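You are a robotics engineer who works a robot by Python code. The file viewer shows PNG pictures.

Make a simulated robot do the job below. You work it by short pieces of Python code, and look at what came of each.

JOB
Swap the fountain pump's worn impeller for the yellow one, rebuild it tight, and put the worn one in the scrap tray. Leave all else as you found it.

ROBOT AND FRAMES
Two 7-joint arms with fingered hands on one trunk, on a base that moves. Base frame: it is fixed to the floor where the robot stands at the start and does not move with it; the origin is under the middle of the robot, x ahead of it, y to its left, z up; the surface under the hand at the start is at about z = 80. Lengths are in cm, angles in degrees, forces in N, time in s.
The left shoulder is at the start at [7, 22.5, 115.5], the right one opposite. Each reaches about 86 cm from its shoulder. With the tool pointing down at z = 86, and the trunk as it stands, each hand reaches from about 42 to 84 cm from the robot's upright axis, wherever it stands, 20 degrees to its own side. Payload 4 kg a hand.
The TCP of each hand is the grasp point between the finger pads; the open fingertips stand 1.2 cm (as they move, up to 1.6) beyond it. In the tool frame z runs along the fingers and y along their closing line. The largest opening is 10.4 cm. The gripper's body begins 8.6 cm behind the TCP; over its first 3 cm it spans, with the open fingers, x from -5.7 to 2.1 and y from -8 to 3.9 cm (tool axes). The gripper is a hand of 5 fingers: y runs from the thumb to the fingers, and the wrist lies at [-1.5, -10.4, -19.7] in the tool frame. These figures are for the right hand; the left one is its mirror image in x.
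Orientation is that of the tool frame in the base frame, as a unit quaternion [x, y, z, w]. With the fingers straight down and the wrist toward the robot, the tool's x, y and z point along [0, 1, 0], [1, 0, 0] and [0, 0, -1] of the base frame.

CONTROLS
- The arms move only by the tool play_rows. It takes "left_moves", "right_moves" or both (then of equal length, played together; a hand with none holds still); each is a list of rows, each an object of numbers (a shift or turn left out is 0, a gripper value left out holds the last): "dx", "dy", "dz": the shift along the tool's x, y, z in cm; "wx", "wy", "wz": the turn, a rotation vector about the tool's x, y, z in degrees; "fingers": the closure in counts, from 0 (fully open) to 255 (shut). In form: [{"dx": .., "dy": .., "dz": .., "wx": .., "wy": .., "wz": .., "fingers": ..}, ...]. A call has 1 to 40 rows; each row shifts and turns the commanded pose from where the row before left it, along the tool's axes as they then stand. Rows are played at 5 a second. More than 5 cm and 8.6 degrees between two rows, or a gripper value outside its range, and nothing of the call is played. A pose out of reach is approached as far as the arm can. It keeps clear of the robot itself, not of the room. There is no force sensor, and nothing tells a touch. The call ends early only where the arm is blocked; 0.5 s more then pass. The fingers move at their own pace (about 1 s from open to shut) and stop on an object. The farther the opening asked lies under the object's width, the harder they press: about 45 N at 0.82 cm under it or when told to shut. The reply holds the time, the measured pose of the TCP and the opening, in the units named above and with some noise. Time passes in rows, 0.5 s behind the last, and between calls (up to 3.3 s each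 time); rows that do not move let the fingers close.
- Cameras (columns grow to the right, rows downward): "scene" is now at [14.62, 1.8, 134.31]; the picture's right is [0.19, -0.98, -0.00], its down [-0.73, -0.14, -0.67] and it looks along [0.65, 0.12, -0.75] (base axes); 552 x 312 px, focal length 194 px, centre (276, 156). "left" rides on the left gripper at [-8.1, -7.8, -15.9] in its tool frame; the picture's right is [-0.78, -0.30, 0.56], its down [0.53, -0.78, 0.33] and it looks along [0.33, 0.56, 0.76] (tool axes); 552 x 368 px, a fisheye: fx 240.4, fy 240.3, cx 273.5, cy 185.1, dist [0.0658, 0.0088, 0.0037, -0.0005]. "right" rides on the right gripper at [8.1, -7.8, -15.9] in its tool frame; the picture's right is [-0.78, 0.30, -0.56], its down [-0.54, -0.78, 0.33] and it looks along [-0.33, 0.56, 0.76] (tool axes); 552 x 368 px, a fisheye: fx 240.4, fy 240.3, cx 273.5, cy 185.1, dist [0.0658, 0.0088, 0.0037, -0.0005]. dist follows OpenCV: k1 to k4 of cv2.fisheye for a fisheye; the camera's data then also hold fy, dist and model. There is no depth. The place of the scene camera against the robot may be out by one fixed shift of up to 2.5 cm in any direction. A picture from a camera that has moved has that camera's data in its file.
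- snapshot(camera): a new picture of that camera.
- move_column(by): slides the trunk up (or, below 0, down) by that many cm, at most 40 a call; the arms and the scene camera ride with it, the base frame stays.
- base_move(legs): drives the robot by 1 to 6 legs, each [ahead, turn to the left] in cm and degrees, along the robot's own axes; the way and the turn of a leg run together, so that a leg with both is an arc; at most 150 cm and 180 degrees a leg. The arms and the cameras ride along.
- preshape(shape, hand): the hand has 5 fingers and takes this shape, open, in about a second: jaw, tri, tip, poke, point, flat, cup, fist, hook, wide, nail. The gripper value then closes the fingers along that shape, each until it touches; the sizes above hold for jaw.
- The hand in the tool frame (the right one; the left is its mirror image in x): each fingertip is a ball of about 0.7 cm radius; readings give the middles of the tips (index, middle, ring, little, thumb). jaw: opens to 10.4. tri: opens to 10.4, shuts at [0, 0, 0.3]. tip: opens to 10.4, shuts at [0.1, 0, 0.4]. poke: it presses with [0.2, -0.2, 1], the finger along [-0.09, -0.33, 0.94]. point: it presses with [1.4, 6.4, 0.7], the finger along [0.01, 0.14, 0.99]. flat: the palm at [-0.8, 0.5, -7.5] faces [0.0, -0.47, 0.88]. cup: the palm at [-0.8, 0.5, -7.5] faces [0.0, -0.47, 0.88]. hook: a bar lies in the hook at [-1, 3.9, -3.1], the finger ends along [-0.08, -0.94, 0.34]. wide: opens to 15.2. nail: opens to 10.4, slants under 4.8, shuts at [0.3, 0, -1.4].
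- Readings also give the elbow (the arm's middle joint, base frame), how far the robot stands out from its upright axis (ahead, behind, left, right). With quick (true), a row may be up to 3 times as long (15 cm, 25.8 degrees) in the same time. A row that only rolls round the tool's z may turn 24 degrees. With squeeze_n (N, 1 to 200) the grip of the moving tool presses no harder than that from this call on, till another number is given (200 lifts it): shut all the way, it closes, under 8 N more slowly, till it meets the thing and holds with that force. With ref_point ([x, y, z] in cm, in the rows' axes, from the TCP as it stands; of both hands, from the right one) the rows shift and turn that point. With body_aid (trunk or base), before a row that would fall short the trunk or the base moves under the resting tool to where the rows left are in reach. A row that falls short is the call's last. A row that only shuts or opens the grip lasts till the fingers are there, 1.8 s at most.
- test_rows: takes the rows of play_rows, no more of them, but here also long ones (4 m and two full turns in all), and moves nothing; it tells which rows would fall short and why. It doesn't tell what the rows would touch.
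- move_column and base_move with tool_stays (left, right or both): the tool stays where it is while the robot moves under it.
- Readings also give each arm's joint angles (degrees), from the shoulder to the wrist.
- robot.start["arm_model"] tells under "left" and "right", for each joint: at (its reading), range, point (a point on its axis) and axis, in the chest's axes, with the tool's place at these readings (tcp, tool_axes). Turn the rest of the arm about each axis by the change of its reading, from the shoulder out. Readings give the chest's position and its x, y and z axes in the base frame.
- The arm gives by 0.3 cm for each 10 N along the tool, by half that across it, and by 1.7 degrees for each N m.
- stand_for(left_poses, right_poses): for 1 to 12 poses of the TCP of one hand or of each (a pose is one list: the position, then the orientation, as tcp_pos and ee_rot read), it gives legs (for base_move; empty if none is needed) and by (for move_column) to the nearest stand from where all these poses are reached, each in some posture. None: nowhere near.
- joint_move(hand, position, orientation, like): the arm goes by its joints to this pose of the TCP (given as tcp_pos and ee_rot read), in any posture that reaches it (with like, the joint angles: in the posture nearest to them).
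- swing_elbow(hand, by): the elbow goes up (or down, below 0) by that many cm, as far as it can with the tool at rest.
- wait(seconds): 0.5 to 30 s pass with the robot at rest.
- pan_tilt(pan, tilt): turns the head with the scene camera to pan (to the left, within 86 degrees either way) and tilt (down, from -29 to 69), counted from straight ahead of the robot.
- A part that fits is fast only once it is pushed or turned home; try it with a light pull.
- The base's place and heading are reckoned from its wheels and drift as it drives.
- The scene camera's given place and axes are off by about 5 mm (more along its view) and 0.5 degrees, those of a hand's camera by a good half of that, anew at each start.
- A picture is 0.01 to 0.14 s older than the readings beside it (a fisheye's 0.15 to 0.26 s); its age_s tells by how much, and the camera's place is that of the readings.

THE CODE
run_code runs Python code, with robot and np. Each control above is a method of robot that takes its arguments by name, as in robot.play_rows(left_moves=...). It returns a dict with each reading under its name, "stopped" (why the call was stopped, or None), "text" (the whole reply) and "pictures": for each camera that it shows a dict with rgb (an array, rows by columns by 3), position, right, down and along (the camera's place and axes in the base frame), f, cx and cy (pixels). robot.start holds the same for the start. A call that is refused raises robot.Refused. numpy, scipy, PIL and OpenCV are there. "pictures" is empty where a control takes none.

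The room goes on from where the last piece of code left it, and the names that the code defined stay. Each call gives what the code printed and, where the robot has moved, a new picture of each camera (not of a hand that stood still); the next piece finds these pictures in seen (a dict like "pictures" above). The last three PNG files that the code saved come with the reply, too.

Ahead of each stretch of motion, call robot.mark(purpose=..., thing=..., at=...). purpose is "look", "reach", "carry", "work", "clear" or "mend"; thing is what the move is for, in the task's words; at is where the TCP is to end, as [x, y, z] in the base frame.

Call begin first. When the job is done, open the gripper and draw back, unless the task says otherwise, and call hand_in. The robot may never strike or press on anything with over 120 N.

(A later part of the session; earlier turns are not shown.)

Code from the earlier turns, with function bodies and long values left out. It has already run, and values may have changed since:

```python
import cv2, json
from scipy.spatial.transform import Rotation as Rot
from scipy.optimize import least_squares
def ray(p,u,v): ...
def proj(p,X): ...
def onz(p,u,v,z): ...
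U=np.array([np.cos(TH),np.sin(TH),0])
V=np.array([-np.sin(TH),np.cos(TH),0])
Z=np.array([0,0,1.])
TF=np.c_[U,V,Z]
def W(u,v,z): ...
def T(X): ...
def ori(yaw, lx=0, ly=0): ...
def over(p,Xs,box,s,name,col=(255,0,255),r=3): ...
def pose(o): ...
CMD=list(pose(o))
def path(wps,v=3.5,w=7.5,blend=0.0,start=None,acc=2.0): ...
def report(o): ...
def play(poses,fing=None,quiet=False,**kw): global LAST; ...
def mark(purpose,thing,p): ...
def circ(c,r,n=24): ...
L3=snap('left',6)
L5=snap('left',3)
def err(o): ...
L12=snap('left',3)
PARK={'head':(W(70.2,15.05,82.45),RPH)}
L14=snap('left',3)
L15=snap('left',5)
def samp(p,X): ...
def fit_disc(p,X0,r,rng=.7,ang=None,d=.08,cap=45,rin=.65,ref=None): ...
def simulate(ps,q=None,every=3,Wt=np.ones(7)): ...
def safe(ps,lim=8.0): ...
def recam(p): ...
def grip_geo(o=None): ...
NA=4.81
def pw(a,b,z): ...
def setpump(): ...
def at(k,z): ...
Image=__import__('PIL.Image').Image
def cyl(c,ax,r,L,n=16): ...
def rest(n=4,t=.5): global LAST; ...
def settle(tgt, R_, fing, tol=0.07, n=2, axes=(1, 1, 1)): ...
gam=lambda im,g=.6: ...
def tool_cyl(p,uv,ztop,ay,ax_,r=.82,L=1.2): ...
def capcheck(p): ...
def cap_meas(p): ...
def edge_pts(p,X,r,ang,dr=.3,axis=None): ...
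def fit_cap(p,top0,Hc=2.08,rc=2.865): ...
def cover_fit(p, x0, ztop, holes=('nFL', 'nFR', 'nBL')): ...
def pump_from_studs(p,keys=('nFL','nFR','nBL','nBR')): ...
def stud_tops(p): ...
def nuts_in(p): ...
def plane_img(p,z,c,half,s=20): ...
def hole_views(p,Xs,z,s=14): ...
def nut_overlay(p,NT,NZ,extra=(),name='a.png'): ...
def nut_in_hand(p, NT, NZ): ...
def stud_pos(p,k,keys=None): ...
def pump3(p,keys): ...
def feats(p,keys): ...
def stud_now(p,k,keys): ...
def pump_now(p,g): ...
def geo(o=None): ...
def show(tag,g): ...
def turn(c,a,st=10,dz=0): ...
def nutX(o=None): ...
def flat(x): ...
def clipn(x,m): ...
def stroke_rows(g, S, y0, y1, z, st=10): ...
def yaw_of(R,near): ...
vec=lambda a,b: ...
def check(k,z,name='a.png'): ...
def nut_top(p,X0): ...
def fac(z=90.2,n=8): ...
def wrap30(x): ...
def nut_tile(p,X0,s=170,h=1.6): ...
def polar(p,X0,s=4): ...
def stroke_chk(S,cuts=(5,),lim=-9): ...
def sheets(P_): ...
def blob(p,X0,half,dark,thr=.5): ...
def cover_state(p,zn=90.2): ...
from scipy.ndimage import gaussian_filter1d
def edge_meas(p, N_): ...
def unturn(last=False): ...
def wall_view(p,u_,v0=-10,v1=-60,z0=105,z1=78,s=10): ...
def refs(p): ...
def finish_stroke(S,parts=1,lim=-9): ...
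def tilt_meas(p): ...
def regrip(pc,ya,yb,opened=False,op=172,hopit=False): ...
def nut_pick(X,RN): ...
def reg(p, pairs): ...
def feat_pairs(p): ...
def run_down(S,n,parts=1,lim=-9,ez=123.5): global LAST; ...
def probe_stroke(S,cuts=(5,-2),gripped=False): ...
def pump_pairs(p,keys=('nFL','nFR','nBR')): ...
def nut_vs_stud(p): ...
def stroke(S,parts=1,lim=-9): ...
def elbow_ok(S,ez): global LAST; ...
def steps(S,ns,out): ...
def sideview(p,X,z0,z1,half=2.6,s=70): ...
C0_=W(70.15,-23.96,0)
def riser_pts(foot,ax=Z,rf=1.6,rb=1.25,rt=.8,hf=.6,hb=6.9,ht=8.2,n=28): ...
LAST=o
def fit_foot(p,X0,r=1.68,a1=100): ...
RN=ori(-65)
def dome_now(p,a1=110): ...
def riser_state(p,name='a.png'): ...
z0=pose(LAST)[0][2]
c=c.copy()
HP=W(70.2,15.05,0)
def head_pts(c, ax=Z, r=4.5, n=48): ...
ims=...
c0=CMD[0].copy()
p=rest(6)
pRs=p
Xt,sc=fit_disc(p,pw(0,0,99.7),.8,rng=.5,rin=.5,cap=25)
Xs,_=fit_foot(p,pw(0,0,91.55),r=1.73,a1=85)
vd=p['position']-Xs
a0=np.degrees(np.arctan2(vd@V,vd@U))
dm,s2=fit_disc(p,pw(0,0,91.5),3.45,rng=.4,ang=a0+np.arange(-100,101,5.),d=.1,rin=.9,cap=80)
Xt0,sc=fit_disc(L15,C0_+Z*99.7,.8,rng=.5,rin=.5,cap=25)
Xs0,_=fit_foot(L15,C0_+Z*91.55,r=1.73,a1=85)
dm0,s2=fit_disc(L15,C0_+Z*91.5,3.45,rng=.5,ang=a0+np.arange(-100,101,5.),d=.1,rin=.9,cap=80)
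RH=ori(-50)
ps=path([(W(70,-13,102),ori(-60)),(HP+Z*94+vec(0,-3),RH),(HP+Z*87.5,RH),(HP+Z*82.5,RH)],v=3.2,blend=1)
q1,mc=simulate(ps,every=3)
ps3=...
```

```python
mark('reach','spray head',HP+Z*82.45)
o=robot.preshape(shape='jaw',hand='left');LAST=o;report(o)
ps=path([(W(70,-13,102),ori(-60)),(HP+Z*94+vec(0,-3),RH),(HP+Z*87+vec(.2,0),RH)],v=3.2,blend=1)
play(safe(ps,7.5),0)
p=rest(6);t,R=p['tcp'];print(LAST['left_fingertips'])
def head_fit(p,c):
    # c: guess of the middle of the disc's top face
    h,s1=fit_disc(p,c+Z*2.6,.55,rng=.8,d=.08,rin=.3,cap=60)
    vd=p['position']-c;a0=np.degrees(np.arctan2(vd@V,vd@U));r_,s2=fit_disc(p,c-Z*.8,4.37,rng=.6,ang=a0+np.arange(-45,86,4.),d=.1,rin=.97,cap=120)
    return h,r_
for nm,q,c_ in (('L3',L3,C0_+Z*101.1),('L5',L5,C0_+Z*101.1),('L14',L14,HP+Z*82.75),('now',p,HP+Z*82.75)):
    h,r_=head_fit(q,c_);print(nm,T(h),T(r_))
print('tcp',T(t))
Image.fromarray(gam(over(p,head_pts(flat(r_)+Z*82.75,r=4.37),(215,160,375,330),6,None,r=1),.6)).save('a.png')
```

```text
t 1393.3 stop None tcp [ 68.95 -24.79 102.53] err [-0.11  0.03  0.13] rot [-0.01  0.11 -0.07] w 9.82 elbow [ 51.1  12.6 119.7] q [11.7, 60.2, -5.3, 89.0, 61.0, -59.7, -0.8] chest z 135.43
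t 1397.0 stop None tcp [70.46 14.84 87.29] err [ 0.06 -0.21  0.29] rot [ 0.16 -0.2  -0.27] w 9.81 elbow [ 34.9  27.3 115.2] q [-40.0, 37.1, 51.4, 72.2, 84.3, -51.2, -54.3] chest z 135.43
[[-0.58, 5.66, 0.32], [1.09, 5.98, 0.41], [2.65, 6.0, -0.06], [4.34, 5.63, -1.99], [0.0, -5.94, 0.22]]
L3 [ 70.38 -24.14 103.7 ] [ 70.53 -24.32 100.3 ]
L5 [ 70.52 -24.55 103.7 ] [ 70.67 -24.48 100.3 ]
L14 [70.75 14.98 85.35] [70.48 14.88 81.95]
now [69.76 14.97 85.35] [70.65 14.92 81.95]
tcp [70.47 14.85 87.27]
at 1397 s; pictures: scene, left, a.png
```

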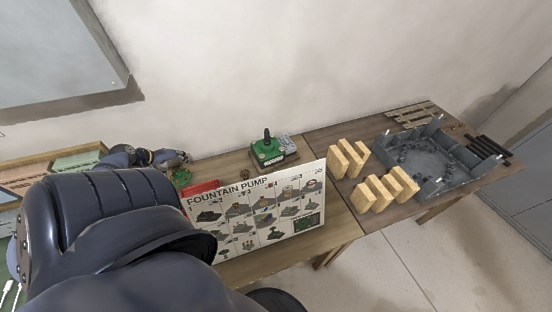

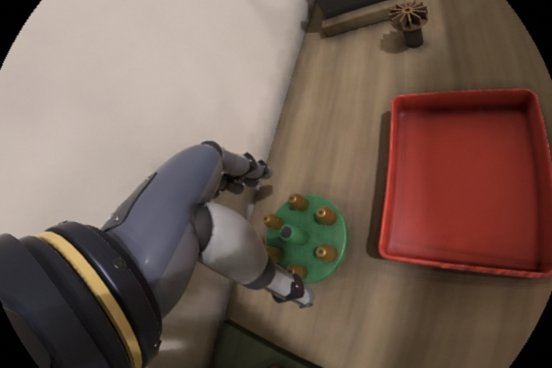

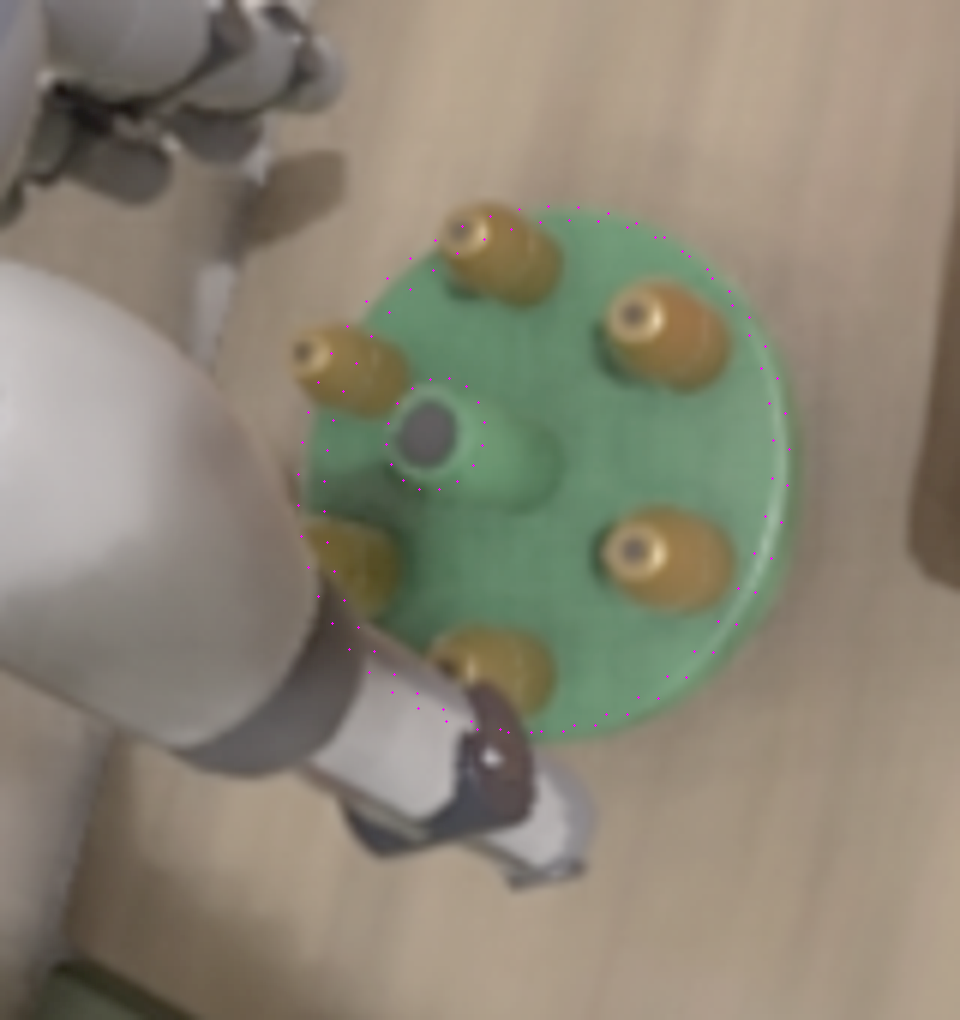

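```python
def dark_c(p,uv,rad=2.6):
    g=cv2.resize(p['rgb'].astype(np.float32).sum(-1),None,fx=6,fy=6,interpolation=cv2.INTER_CUBIC);c=np.array(uv,float)
    for it in range(5):
        x0,y0=((c+.5)*6-.5);xs=np.arange(int(x0-rad*6),int(x0+rad*6)+2);ys=np.arange(int(y0-rad*6),int(y0+rad*6)+2);A=g[np.ix_(ys,xs)];XX,YY=np.meshgrid(xs,ys);m=(XX-x0)**2+(YY-y0)**2<(rad*6)**2
        w=np.maximum(A[m].min()*.5+np.percentile(A[m],75)*.5-A,0)*m;c=(np.array([(w*XX).sum(),(w*YY).sum()])/w.sum()+.5)/6-.5
    return c
def grey_c(p,uv,rad=8):
    I=cv2.resize(p['rgb'].astype(np.float32),None,fx=6,fy=6,interpolation=cv2.INTER_CUBIC);g=(I[...,1]-(I[...,0]+I[...,2])/2)/I.mean(-1);c=np.array(uv,float)
    for it in range(4):
        x0,y0=((c+.5)*6-.5);xs=np.arange(int(x0-rad*6),int(x0+rad*6)+2);ys=np.arange(int(y0-rad*6),int(y0+rad*6)+2);A=g[np.ix_(ys,xs)];XX,YY=np.meshgrid(xs,ys);m=(XX-x0)**2+(YY-y0)**2<(rad*6)**2
        w=(A<.5*(A[m].min()+np.percentile(A[m],85)))*m*(I[np.ix_(ys,xs)][...,0]<I[np.ix_(ys,xs)][...,2]*1.15);c=(np.array([(w*XX).sum(),(w*YY).sum()])/w.sum()+.5)/6-.5
    return c
px=lambda box,s,pts:[(box[0]+x/s-.5,box[1]+y/s-.5) for x,y in pts]
OBS={'now':(p,px((215,160),6,[(303,353),(461,230),(634,314),(634,550)]),px((215,160),6,[(427,435)])[0]),
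 'L3':(L3,px((245,175),7,[(90,275),(277,127),(487,220),(489,507)]),px((245,175),7,[(238,370)])[0]),
 'L14':(L14,px((255,200),7,[(888-770,272),(1060-770,150),(1246-770,252),(1245-770,505)]),px((255,200),7,[(1028-770,375)])[0]),
 'L5':(L5,px((205,150),5,[(126,268),(272,141),(434,210),(431,453)]),None)}
PX={n_:(q,np.array([dark_c(q,u_) for u_ in nz]),None if c_ is None else grey_c(q,c_)) for n_,(q,nz,c_) in OBS.items()}
def noz(c,ph,rn,Rh=np.eye(3)): return np.array([c+Rh@(rn*(np.cos(np.radians(ph-60*i))*U+np.sin(np.radians(ph-60*i))*V)) for i in range(4)])
def res(x):
    rn,dh,h=x[:3];out=[]
    for i,(n_,(q,nz,cc)) in enumerate(PX.items()):
        u_,v_,ph=x[3+3*i:6+3*i];c=W(u_,v_,(101.1 if n_ in('L3','L5') else 82.75)+h)
        out+=list((proj(q,noz(c,ph,rn))-nz).ravel())
        if cc is not None: out+=list(proj(q,c+Z*dh)[0]-cc)
        if n_=='L3': out+=[(u_-70.17)*10,(v_+24.15)*10]
    return out
x0=[3.1,.5,2.2]+[70.4,15,-15,70.2,-24.1,-30,70.4,15,-15,70.2,-24.1,-30]
s_=least_squares(res,x0);print(s_.x[:3].round(2),s_.x[3:].reshape(-1,3).round(2),np.abs(s_.fun).max().round(2));print(np.round(s_.fun,1))
print([T(fit_disc(L3,W(70.15,-23.96,90.19)+TF@np.array([a*NA,b*NA,0]),1.25,rng=.6)[0]) for a,b in ((-1,1),(-1,-1))])
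```

```text
code288:8: RuntimeWarning: divide by zero encountered in divide
  I=cv2.resize(p['rgb'].astype(np.float32),None,fx=6,fy=6,interpolation=cv2.INTER_CUBIC);g=(I[...,1]-(I[...,0]+I[...,2])/2)/I.mean(-1);c=np.array(uv,float)
code288:8: RuntimeWarning: invalid value encountered in divide
  I=cv2.resize(p['rgb'].astype(np.float32),None,fx=6,fy=6,interpolation=cv2.INTER_CUBIC);g=(I[...,1]-(I[...,0]+I[...,2])/2)/I.mean(-1);c=np.array(uv,float)
[3.38 0.88 2.14] [[ 70.55  14.98 -15.1 ]
 [ 70.2  -24.08 -28.95]
 [ 70.62  14.99 -15.08]
 [ 70.33 -24.22 -29.07]] 1.3
[ 0.2  0.1  0.1  0.2  0.  -0.   0.  -0.  -0.3 -0.2  0.1 -0.   0.4  0.   0.1 -0.3  0.3 -0.  -0.6 -0.3  0.3  0.7 -0.3  0.1 -0.2  0.1 -0.2  0.1 -0.5  0.2  1.3
 -0.5 -0.2 -0.  -0.  -0.1  0.   0.2  0.1 -0. ]
[array([ 65.48, -19.46,  90.19]), array([ 65.64, -28.97,  90.19])]
at 1397 s; pictures: none, as the robot has not moved
```

```python
RNZ,DH,HN=s_.x[:3]
def head_pose(p,c,ph,tilt=False):
    # c: guess of the middle of the disc's top face; fits it on the four nozzle holes in view
    g=proj(p,noz(c+Z*HN,ph,RNZ));nz=np.array([dark_c(p,u_,3.2) for u_ in g]);nz=np.array([dark_c(p,u_) for u_ in nz])
    def res(x): return np.r_[(proj(p,noz(c+x[0]*U+x[1]*V+Z*(HN+x[3]),x[2],RNZ))-nz).ravel(),x[3]*3]
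    s=least_squares(res,[0,0,ph,0]);return c+s.x[0]*U+s.x[1]*V+Z*s.x[3],s.x[2],np.abs(s.fun[:-1]).max(),nz
report(LAST)
t=pose(LAST)[0];c=CMD[0]+flat(W(70.42,15.02,0)-t);c[2]=82.25
ps=path([(c,RH)],v=1.5);play(safe(ps,7.5),0)
print(T(pose(LAST)[0]),LAST['left_fingertips'])
p=rest(5);hc,ph,e_,nz=head_pose(p,W(70.55,14.98,82.75),-15.1);t,R=p['tcp'];print('head',T(hc),round(ph,1),round(e_,2),'in tool',R.T@(hc-t))
Image.fromarray(gam(over(p,head_pts(hc,r=4.37)+list(noz(hc+Z*HN,ph,RNZ)),(195,140,365,320),6,None,r=1),.6)).save('a.png')
```

```text
t 1397.5 stop None tcp [70.47 14.85 87.27] err [ 0.07 -0.2   0.27] rot [ 0.16 -0.2  -0.27] w 9.81 elbow [ 34.9  27.3 115.2] q [-39.9, 37.1, 51.4, 72.2, 84.2, -51.1, -54.3] chest z 135.43
t 1398.8 stop None tcp [70.39 15.17 82.36] err [ 0.04 -0.05  0.11] rot [ 0.25 -0.06 -0.27] w 9.81 elbow [ 35.7  24.8 113. ] q [-32.9, 36.4, 47.7, 62.0, 85.4, -49.1, -63.4] chest z 135.43
[70.39 15.17 82.36] [[-0.58, 5.66, 0.32], [1.09, 5.98, 0.41], [2.65, 6.0, -0.06], [4.34, 5.63, -1.99], [0.0, -5.94, 0.22]]
head [70.35 15.24 83.08] -12.8 6.84 in tool [ 0.02 -0.09 -0.69]
at 1399 s; pictures: scene, left, a.png
```

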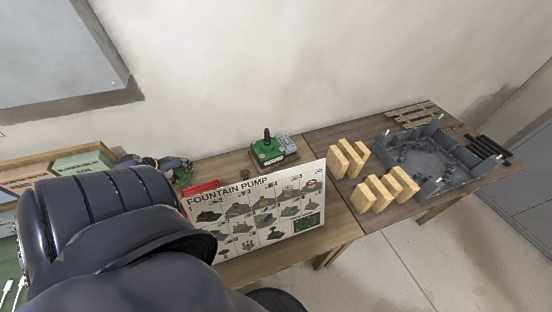

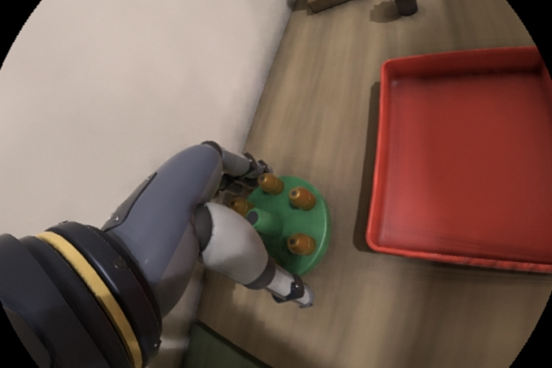

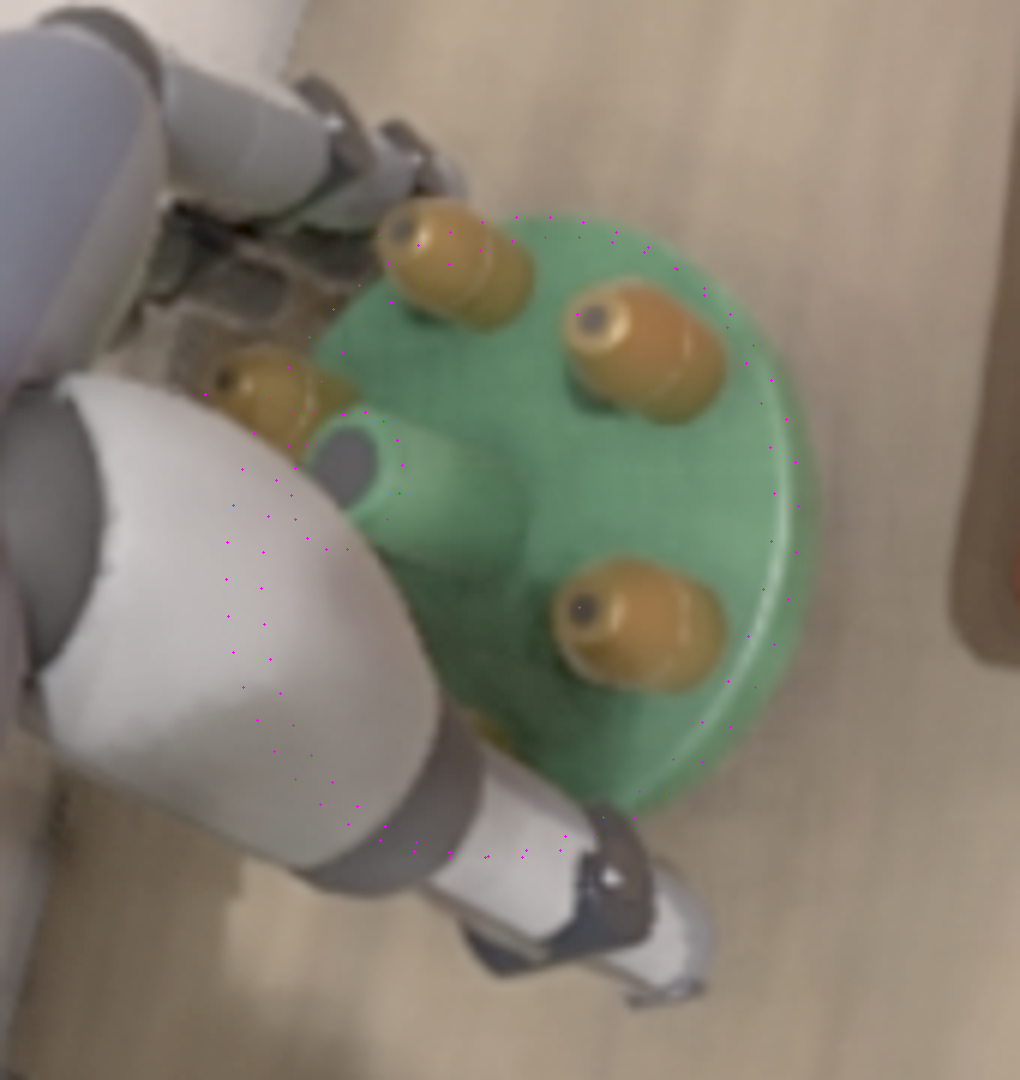

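```python
def head_pose(p,c,ph,seeds):
    nz=np.array([dark_c(p,u_,2.4) for u_ in seeds])
    def res(x): return np.r_[(proj(p,noz(c+x[0]*U+x[1]*V+Z*(HN+x[3]),x[2],RNZ))-nz).ravel(),x[3]*3]
    s=least_squares(res,[0,0,ph,0]);return c+s.x[0]*U+s.x[1]*V+Z*s.x[3],s.x[2],np.abs(s.fun[:-1]).max(),nz
seeds=px((195,140),6,[(226,380),(402,230),(592,319),(583,609)])
hc,ph,e_,nz=head_pose(p,W(70.55,14.98,82.75),-15.1,seeds);print('head',T(hc),round(ph,1),round(e_,2),'in tool',R.T@(hc-t))
d=flat(hc-t-R@np.array([.15,.1,0]));print(T(d))
c=CMD[0]+clipn(d,.3)*.8+Z*.17
play([(c,RH)]*2,0,quiet=True);play([(c,RH)],50,squeeze_n=30);print(LAST['left_fingertips'])
p=rest(5);t,R=p['tcp'];hc2,ph2,e_,nz=head_pose(p,hc,ph,proj(p,noz(hc+Z*HN,ph,RNZ)));print('head',T(hc2),round(ph2,1),round(e_,2),'in tool',R.T@(hc2-t))
Image.fromarray(gam(over(p,head_pts(hc2,r=4.37)+list(noz(hc2+Z*HN,ph2,RNZ)),(195,140,365,320),6,None,r=2),.6)).save('a.png')
```

```text
head [70.42 15.1  82.78] -15.5 0.35 in tool [-0.01  0.06 -0.39]
[-0.15 -0.08  0.  ]
t 1401.1 stop None tcp [70.15 15.06 82.55] err [-0.07 -0.1   0.13] rot [ 0.16 -0.2  -0.27] w 9.13 elbow [ 35.7  25.1 113.2] q [-33.5, 36.1, 47.8, 63.0, 85.2, -49.1, -62.7] chest z 135.43
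[[-0.68, 4.96, 0.5], [1.22, 4.92, 0.38], [2.73, 4.89, 0.04], [4.25, 5.01, -1.53], [0.0, -4.79, 0.36]]
head [70.32 15.15 82.83] -16.5 0.33 in tool [ 0.18  0.05 -0.28]
at 1402 s; pictures: scene, left, a.png
```

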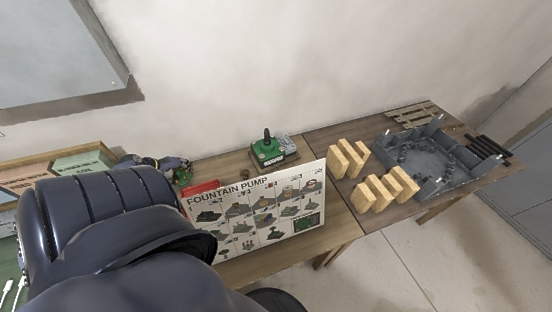

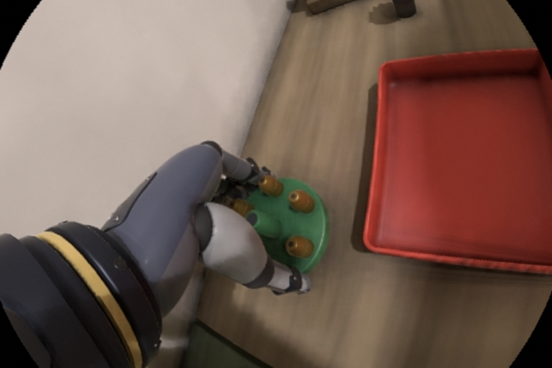

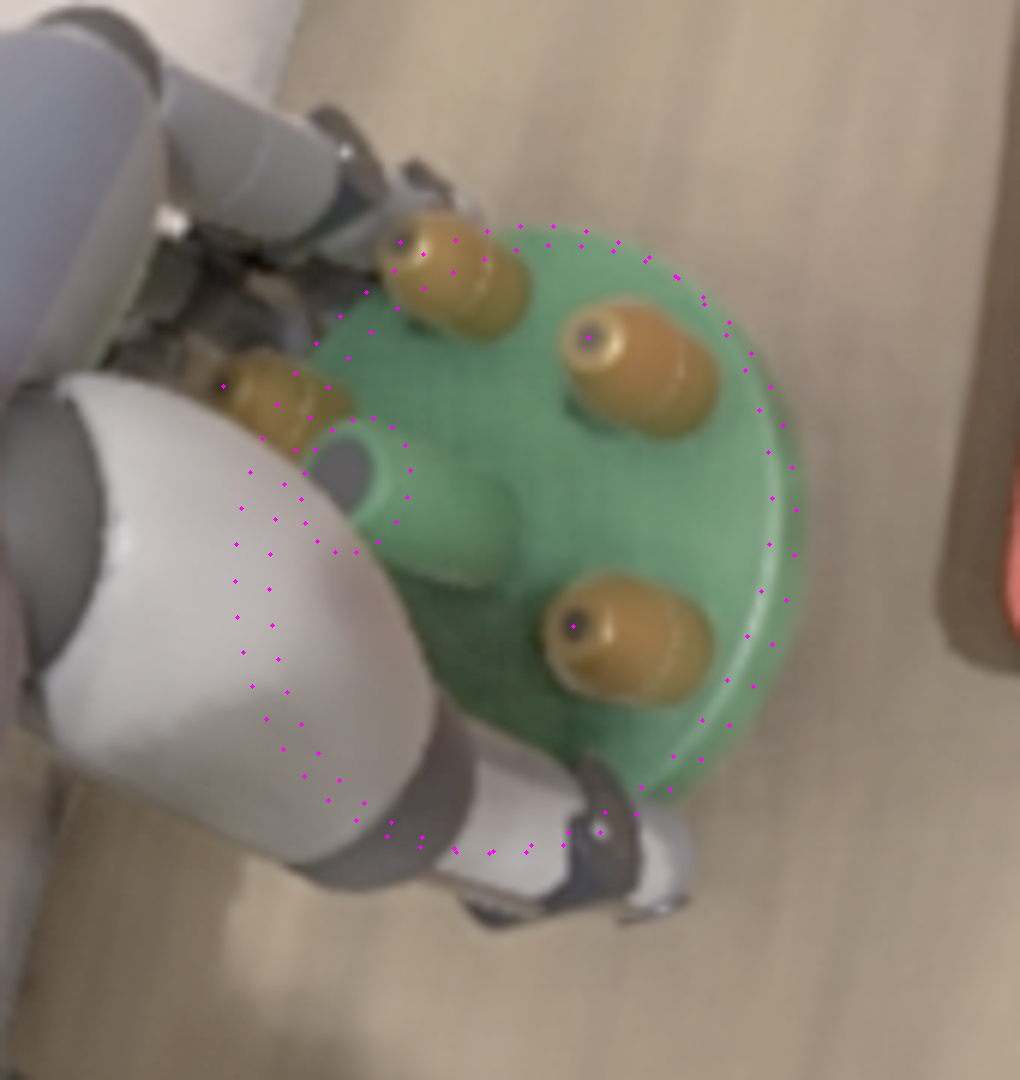

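```python
HT=R.T@(hc2-t);SEED=nz.copy();PH0=ph2-yaw_of(R,-50)
c0=CMD[0].copy();RN=ori(-57);PP=np.array([68.97,-24.93,6.3]);setpump()
tg=pw(0,0,103.15)-RN@HT+vec(.15,.08)-Z*.15
mark('carry','spray head onto the riser',pw(0,0,100.8))
ps=path([(c0+Z*8,RH),(W(69.8,-9,102.6),ori(-55)),(tg+Z*.5+vec(.1,5),RN),(tg,RN)],v=2.6,blend=1,acc=3)
q1,mc=simulate(ps,every=2);assert mc>8 and q1[1]<80
play(ps,50,squeeze_n=30);print(LAST['left_fingertips'])
def head_state(p,name='a.png',seated=False):
    t,R=p['tcp'];c=t+R@HT
    hc,ph,e_,nz=head_pose(p,c,PH0+yaw_of(R,-50),SEED)
    ns={kk:fit_disc(p,at(kk,90.15),1.25,rng=.5) for kk in ('nFL','nFR')}
    s,r=reg(p,[(ns[kk][0],NREF[kk]) for kk in ns]);sh=-np.mean([ns[kk][0]-NREF[kk] for kk in ns],0)
    print('head',T(hc),'ph %.1f res %.2f'%(ph,e_),'in tool',R.T@(hc-t),'px shift',(nz-SEED).round(1).tolist());print('  nut shift',T(sh),'reg',T(s),'head on pump',T(hc+sh),'err',err(LAST))
    Image.fromarray(gam(over(p,head_pts(hc,r=4.37)+circ(RTOP-sh-Z*8.2,3.45,50),(195,140,395,320),6,None,r=2),.6)).save(name);return hc+sh
NREF={kk:fit_disc(pRs,at(kk,90.15),1.25,rng=.5)[0] for kk in ('nFL','nFR')};RTOP=W(69.0,-24.94,99.7)
p=rest(6);hp=head_state(p);print('to go',T(RTOP-hp))
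```

```text
[70.2 15.2 83.3] e 0.01 clr 17.7 elbow [ 35.  25. 113.] [-34.  36.  48.  64.  85. -49. -61.]
[70.2 15.2 87.5] e 0.0 clr 19.5 elbow [ 35.  27. 115.] [-40.  37.  52.  72.  84. -51. -54.]
[70.2 13.1 91.4] e 0.0 clr 20.0 elbow [ 35.  29. 117.] [-44.  38.  54.  80.  82. -53. -45.]
[70.1  8.6 93.7] e 0.0 clr 19.0 elbow [ 36.  29. 117.] [-44.  40.  52.  87.  77. -53. -35.]
[70.   4.1 96. ] e 0.0 clr 18.0 elbow [ 38.  28. 118.] [-43.  44.  50.  93.  73. -54. -26.]
[70.  -0.5 98.3] e 0.0 clr 17.5 elbow [ 40.  27. 118.] [-40.  47.  47.  97.  69. -56. -17.]
[ 69.9  -5.  100.6] e 0.0 clr 17.4 elbow [ 42.  26. 119.] [-37.  52.  42.  99.  66. -57.  -9.]
[ 69.7  -9.7 102.5] e 0.0 clr 17.8 elbow [ 45.  24. 120.] [-31.  58.  36. 100.  64. -58.  -2.]
[ 69.4 -14.7 102.9] e 0.0 clr 18.3 elbow [ 48.  21. 122.] [-22.  64.  23.  99.  62. -56.   6.]
[ 69.1 -19.8 103.1] e 0.01 clr 18.1 elbow [ 50.  17. 122.] [ -5.  66.   6.  96.  60. -56.  11.]
[ 69.  -24.1 102.8] e 0.01 clr 15.5 elbow [ 51.  13. 120.] [  9.  62.  -5.  92.  55. -59.  12.]
[ 68.9 -24.9 102.7] e 0.0 clr 15.0 elbow [ 51.  13. 120.] [ 12.  61.  -7.  91.  54. -60.  12.]
t 1406.6 stop None tcp [ 68.84 -24.83 102.94] err [-0.11  0.09  0.22] rot [-0.07 -0.25  0.02] w 9.11 elbow [ 51.2  12.8 120.7] q [11.5, 62.8, -8.1, 92.5, 55.1, -59.1, 13.6] chest z 135.14
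[[-0.68, 4.96, 0.5], [1.1, 4.98, 0.39], [2.73, 4.89, 0.04], [4.25, 5.01, -1.53], [0.0, -4.79, 0.36]]
head [ 68.76 -24.8  103.36] ph -23.1 res 1.23 in tool [-0.06 -0.09 -0.43] px shift [[0.3, -1.3], [1.7, -0.7], [2.8, -0.3], [2.9, -0.9]]
  nut shift [0.08 0.05 0.  ] reg [ 0.08  0.05 -0.01] head on pump [ 68.84 -24.75 103.36] err [-0.08  0.06  0.21]
to go [ 0.16 -0.19 -3.66]
at 1407 s; pictures: scene, left, a.png
```

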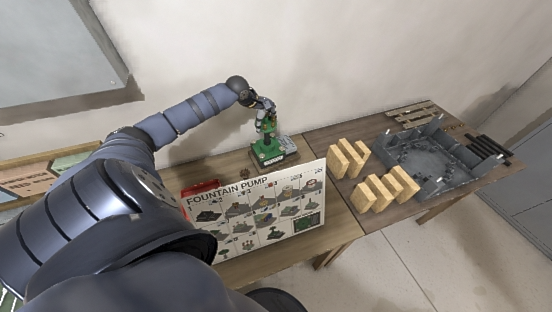

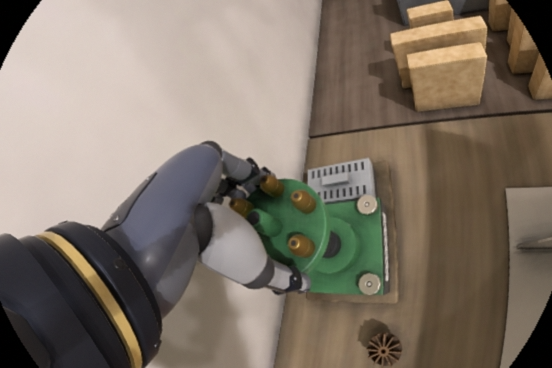

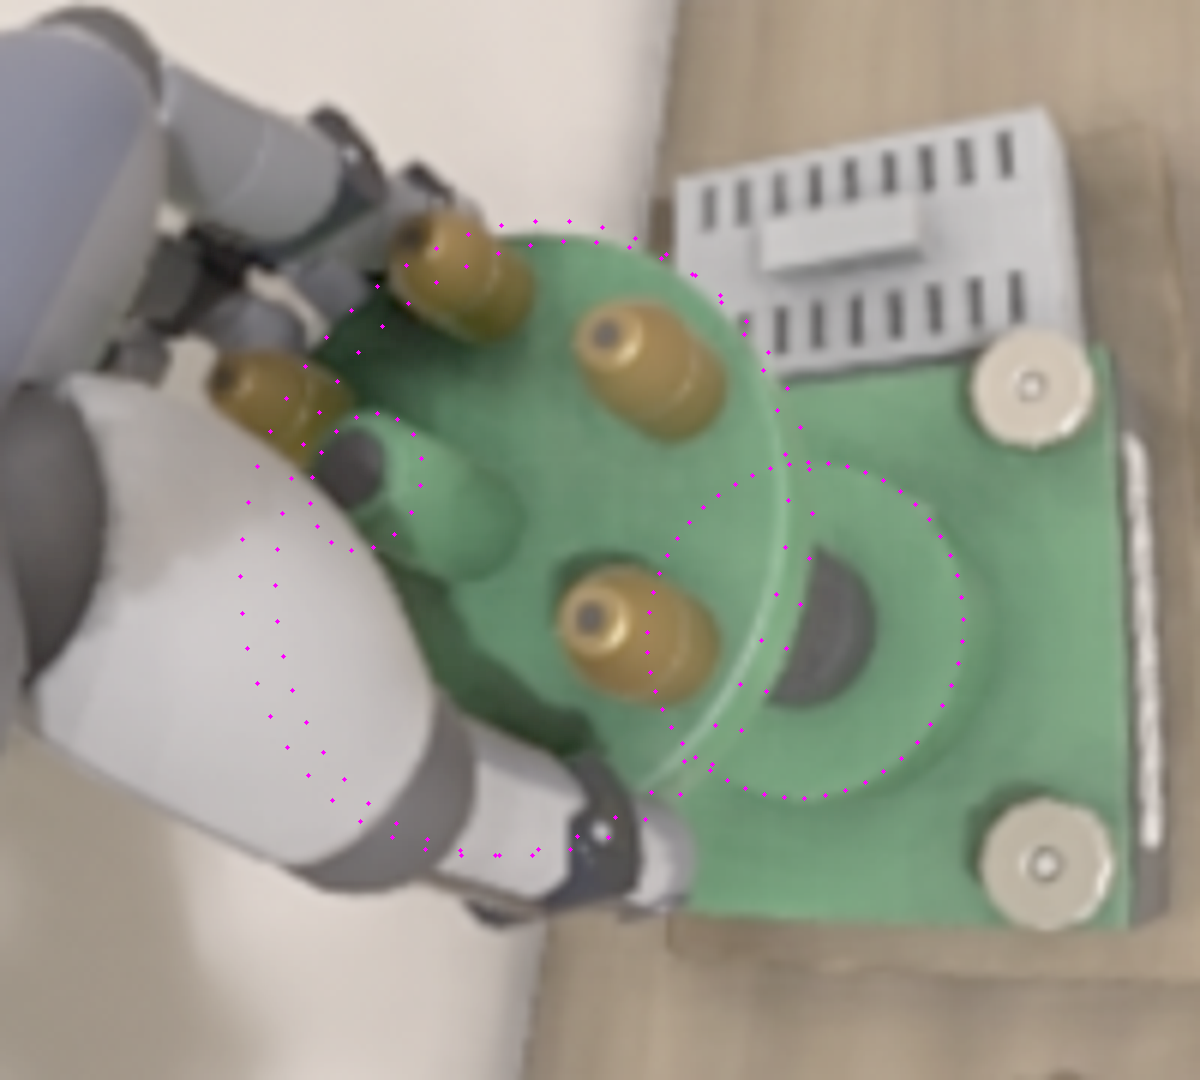

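```python
pHh=p
def ridge(p,c,ax_R,angs,r0=4.3,dr=.45):
    # pixel places of the bright top edge of the rim
    out=[]
    for a in angs:
        D=ax_R@(np.cos(np.radians(a))*U+np.sin(np.radians(a))*V);rr=np.arange(r0-dr,r0+dr,.01);P_=c+rr[:,None]*D
        g=gaussian_filter1d(samp(p,P_).sum(-1),4);g=g-np.linspace(g[0],g[-1],len(g));out.append(proj(p,P_[g.argmax()])[0])
    return np.array(out)
def head6(p,x0=None):
    t,R=p['tcp'];nz=np.array([dark_c(p,u_,2.4) for u_ in SEEDN]);piv=t+R@np.array([.2,0,.35]);ph=PH0+yaw_of(R,-50)
    def pose6(x):
        Q=R@Rot.from_rotvec(np.radians(x[:3])).as_matrix()@R.T;return piv+Q@(t+R@HT-piv)+R@x[3:6],Q@R@RREL
    x=np.zeros(6) if x0 is None else x0.copy()
    for it in range(3):
        c,Q=pose6(x);angs=np.arange(140,215,6.);rg=ridge(p,c,Q,angs,RR0)
        def res(x):
            c,Q=pose6(x);a=(proj(p,noz(c+Q@Z*HN,PHG,RNZ,Q))-nz-NZB).ravel();n=Q@Z;b=[]
            for uv in rg:
                o,d=ray(p,*uv);Y=o+d*((c-o)@n)/(d@n);b.append((np.linalg.norm(Y-c)-RR0)*7)
            return np.r_[a,np.array(b)*.5,x[3]/.25*.3,x[4]/.12*.3,x[5]/.12*.3]
        s=least_squares(res,x);x=s.x
    c,Q=pose6(x);return x,c,Q,s.fun,nz
tg_,Rg_=HP,None
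print([n_ for n_ in ('hc2','ph2')],T(hc2),ph2)
# the picture at the grip (head level on the table) is the reference: its pose in the tool was HT, its holes SEED
Rgrip=ori(-50);RREL=Rgrip.T;PHG=ph2
t,R=p['tcp'];c_=t+R@HT;Q_=R@RREL
NZB=proj(p,noz(c_+Q_@Z*HN,PHG,RNZ,Q_))-SEED;print(NZB.round(2))
# radius of the bright edge, from the seated pictures
for nm,q,c_ in (('L3',L3,W(70.2,-24.08,101.1)),('L5',L5,W(70.33,-24.22,101.1))):
    rg=ridge(q,c_,np.eye(3),np.arange(130,200,6.));print(nm,np.round([np.linalg.norm(onz(q,*uv,101.1)-c_) for uv in rg],2))
RR0=4.27;SEEDN=px((195,140),6,[(226,378),(411,240),(606,334),(590,619)])
x6,c,Q,r_,nz=head6(p);print(x6.round(2),r_.round(1));ax=Q@Z;print('axis',T(ax),np.degrees(np.arccos(ax[2])),'top',T(c),'hub bottom',T(c-ax*2.75))
Image.fromarray(gam(over(p,cyl(c-ax*.4,ax,4.37,.8,48)+list(noz(c+ax*HN,PHG,RNZ,Q))+cyl(c+ax*3.02,ax,.55,0,14),(195,140,365,320),6,None,r=2),.6)).save('a.png')
```

```text
['hc2', 'ph2'] [70.32 15.15 82.83] -16.45861267753778
[[ 0.43 -0.34]
 [ 0.12 -0.01]
 [ 0.14  0.04]
 [ 0.14  0.31]]
L3 [4.39 4.37 4.39 4.37 4.37 4.38 4.39 4.38 4.38 4.38 4.43 4.4 ]
L5 [4.39 4.43 4.42 4.42 4.43 4.44 4.43 4.43 4.43 4.44 4.43 4.44]
[ 0.03  2.23 -0.31 -0.13 -0.12 -0.16] [ 0.1  0.4  0.1 -0.1  0.2 -0.4  0.1  0.4  1.5  0.   0.   0.   0.1  0.1  0.1  0.2  0.1  0.1  0.1  0.1  0.1 -0.2 -0.3 -0.4]
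axis [-0.03 -0.02  1.  ] 2.2585488836229026 top [ 68.84 -24.77 103.37] hub bottom [ 68.94 -24.72 100.62]
at 1407 s; pictures: a.png
```

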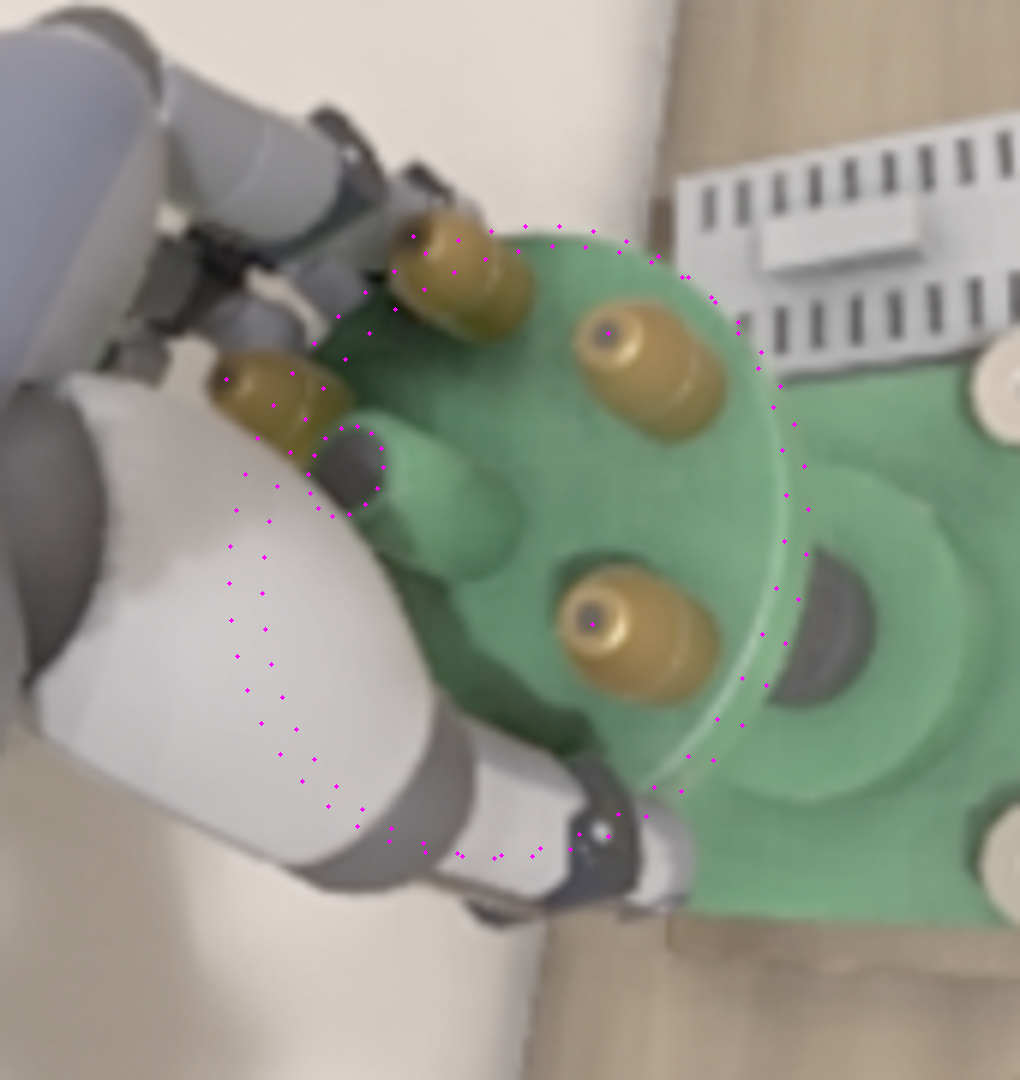

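```python
RR0=4.39
x6,c,Q,r_,nz=head6(p);print(x6.round(2),r_.round(1));ax=Q@Z;print('axis',(TF.T@ax).round(3),np.degrees(np.arccos(ax[2])),'top',T(c),'hub bottom',T(c-ax*2.75))
Image.fromarray(gam(over(p,cyl(c-ax*.4,ax,4.45,.8,48)+list(noz(c+ax*HN,PHG,RNZ,Q))+cyl(c+ax*3.02,ax,.55,0,14),(195,140,365,320),6,None,r=2),.6)).save('a.png')
sh=-np.mean([fit_disc(p,at(kk,90.15),1.25,rng=.5)[0]-NREF[kk] for kk in NREF],0);print(T(sh))
Xs,_=fit_disc(p,pw(0,0,91.55),1.73,rng=.4,ang=np.arange(125,230,5.),rin=.9,cap=60);print('foot here',T(Xs),'vs ref',T(fit_disc(pRs,pw(0,0,91.55),1.73,rng=.4,ang=np.arange(125,230,5.),rin=.9,cap=60)[0]))
```

```text
[-0.3   3.09 -0.24 -0.02 -0.02 -0.05] [-0.1  0.2  0.1  0.   0.1 -0.1 -0.1  0.1  1.5 -0.1 -0.1 -0.1 -0.1 -0.1 -0.1  0.  -0.1 -0.1 -0.1 -0.1 -0.  -0.  -0.1 -0.1]
axis [-0.05 -0.02  1.  ] 3.153186656674205 top [ 68.98 -24.8  103.26] hub bottom [ 69.12 -24.74 100.51]
[0.08 0.05 0.  ]
foot here [ 68.94 -24.97  91.55] vs ref [ 69.02 -24.91  91.55]
at 1407 s; pictures: a.png
```

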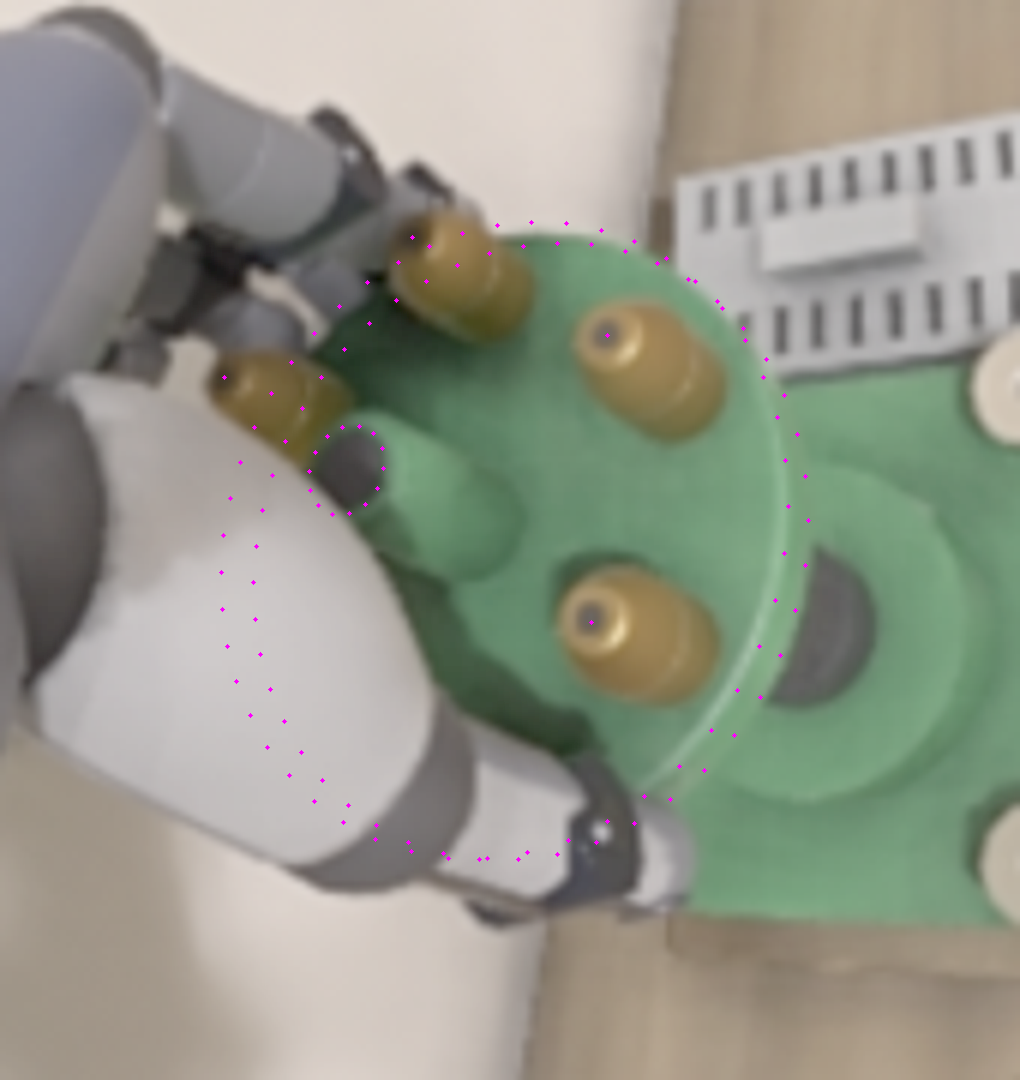

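```python
def head_vs_riser(p,x0):
    global SEEDN
    x6,c,Q,r_,nz=head6(p,x0);SEEDN=nz;ax=Q@Z
    sh=np.mean([fit_disc(p,at(kk,90.15),1.25,rng=.5)[0]-NREF[kk] for kk in NREF],0);rt=RTOP+sh;hb=c-ax*2.75
    print('x6',x6.round(2),'res',np.abs(np.delete(r_,8)).max().round(2),'axis',(TF.T@ax).round(3),'top',T(c),'hub',T(hb),'riser top',T(rt),'d',T(rt-hb),'err',err(LAST))
    Image.fromarray(gam(over(p,cyl(c-ax*.4,ax,4.45,.8,48)+list(noz(c+ax*HN,PHG,RNZ,Q))+circ(rt-Z*8.2,3.45,40),(195,140,395,320),6,None,r=2),.6)).save('a.png')
    return x6,hb,ax,rt
hb=c-ax*2.75;Qc=Rot.from_rotvec(np.cross(ax,Z)).as_matrix();rt=W(68.93,-24.98,99.7)
RN2=Qc@CMD[1];tg=hb+Qc@(CMD[0]-hb)+flat(rt-hb)-Z*.4
play(safe(path([(tg,RN2)],v=.5,w=1.5),7.5),50,squeeze_n=30)
p=rest(6);x6,hb,ax,rt=head_vs_riser(p,x6)
```

```text
t 1408.4 stop None tcp [ 68.81 -25.07 102.53] err [-0.06  0.04  0.2 ] rot [-0.07 -0.1  -0.09] w 9.11 elbow [ 51.2  12.8 120. ] q [12.4, 61.8, -7.9, 90.1, 58.7, -59.0, 11.5] chest z 135.14
x6 [-0.22  3.04 -0.09 -0.03 -0.03 -0.07] res 0.3 axis [ 0. -0.  1.] top [ 68.95 -25.02 102.86] hub [ 68.94 -25.02 100.11] riser top [ 69.03 -24.81  99.7 ] d [ 0.09  0.21 -0.41] err [-0.04  0.02  0.2 ]
at 1409 s; pictures: scene, left, a.png
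```

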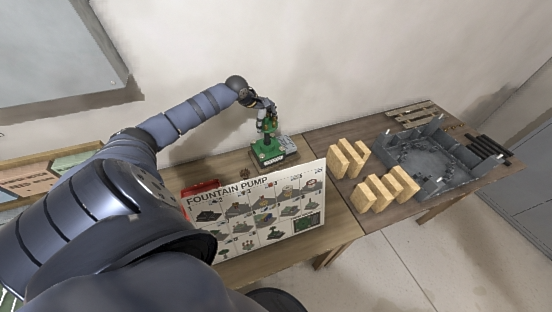

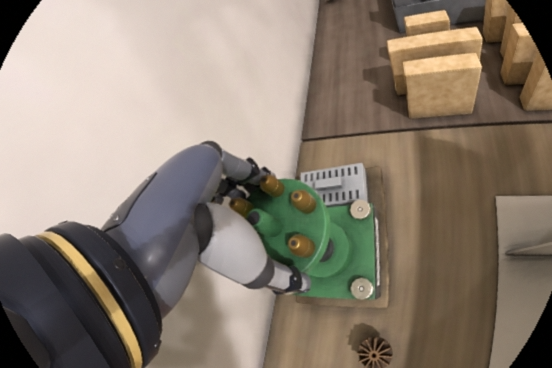

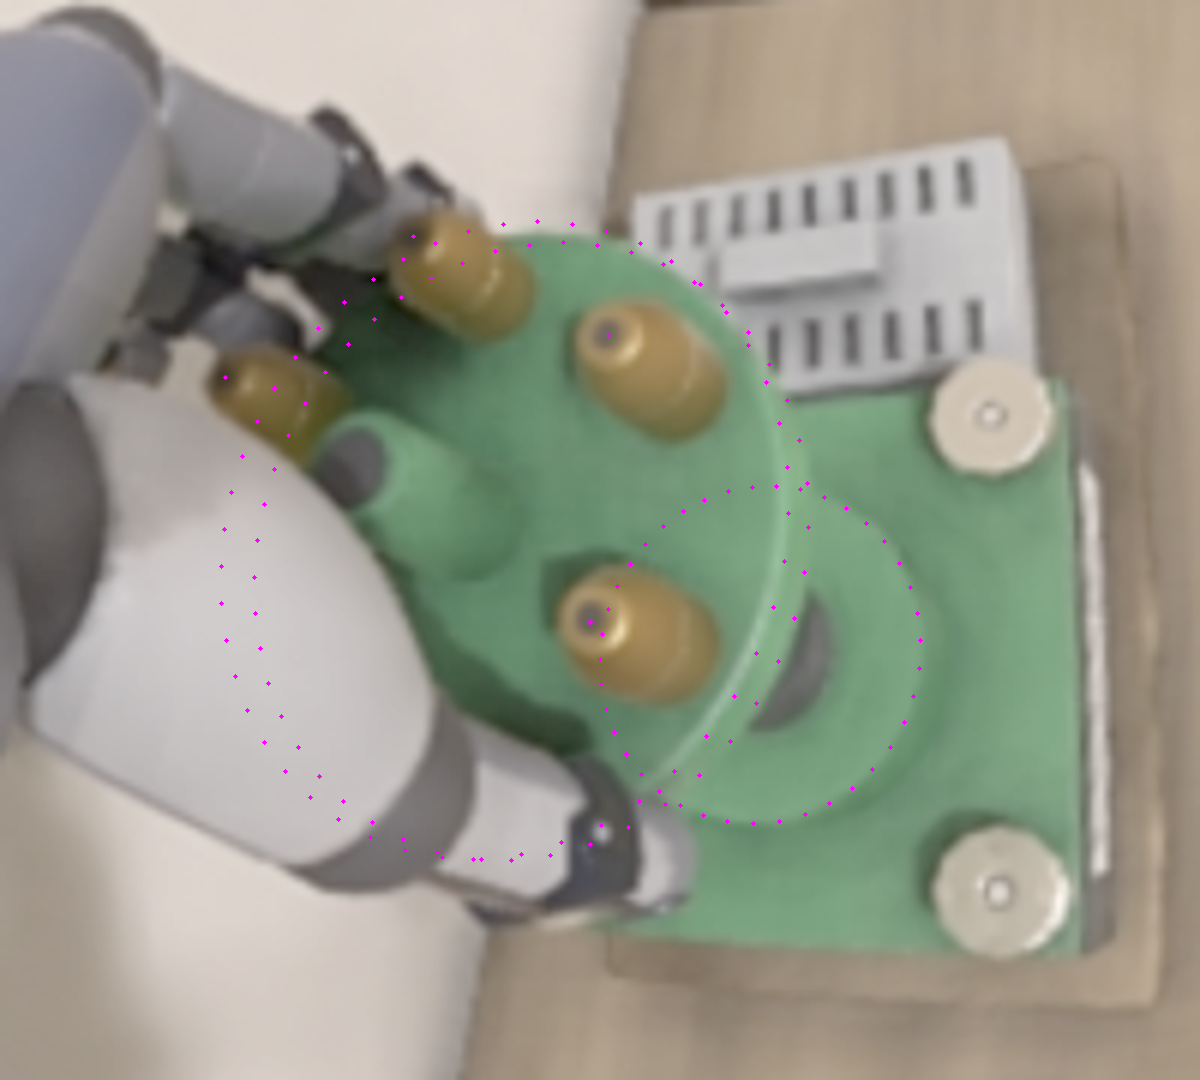

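```python
c0=CMD[0]+vec(.07,.17);ps=[(c0-Z*.08,RN2)]+path([(c0-Z*1.1,RN2)],v=.3,start=(c0-Z*.08,RN2))
play(safe(ps,7.5),50,squeeze_n=30);p=rest(6);x6,hb,ax,rt=head_vs_riser(p,x6)
```

```text
t 1410.2 stop None tcp [ 68.95 -25.01 101.79] err [ 0.01 -0.08  0.56] rot [-0.27 -0.25 -0.08] w 9.16 elbow [ 51.   12.7 119.9] q [11.7, 61.5, -7.8, 89.3, 58.7, -57.7, 10.7] chest z 135.18
x6 [-0.16  0.71 -0.72 -0.12 -0.05  0.  ] res 0.59 axis [0.03 0.02 1.  ] top [ 68.99 -24.96 102.06] hub [ 68.89 -25.02  99.31] riser top [ 69.07 -24.97  99.7 ] d [0.18 0.05 0.39] err [-0.   -0.07  0.56]
at 1411 s; pictures: scene, left, a.png
```

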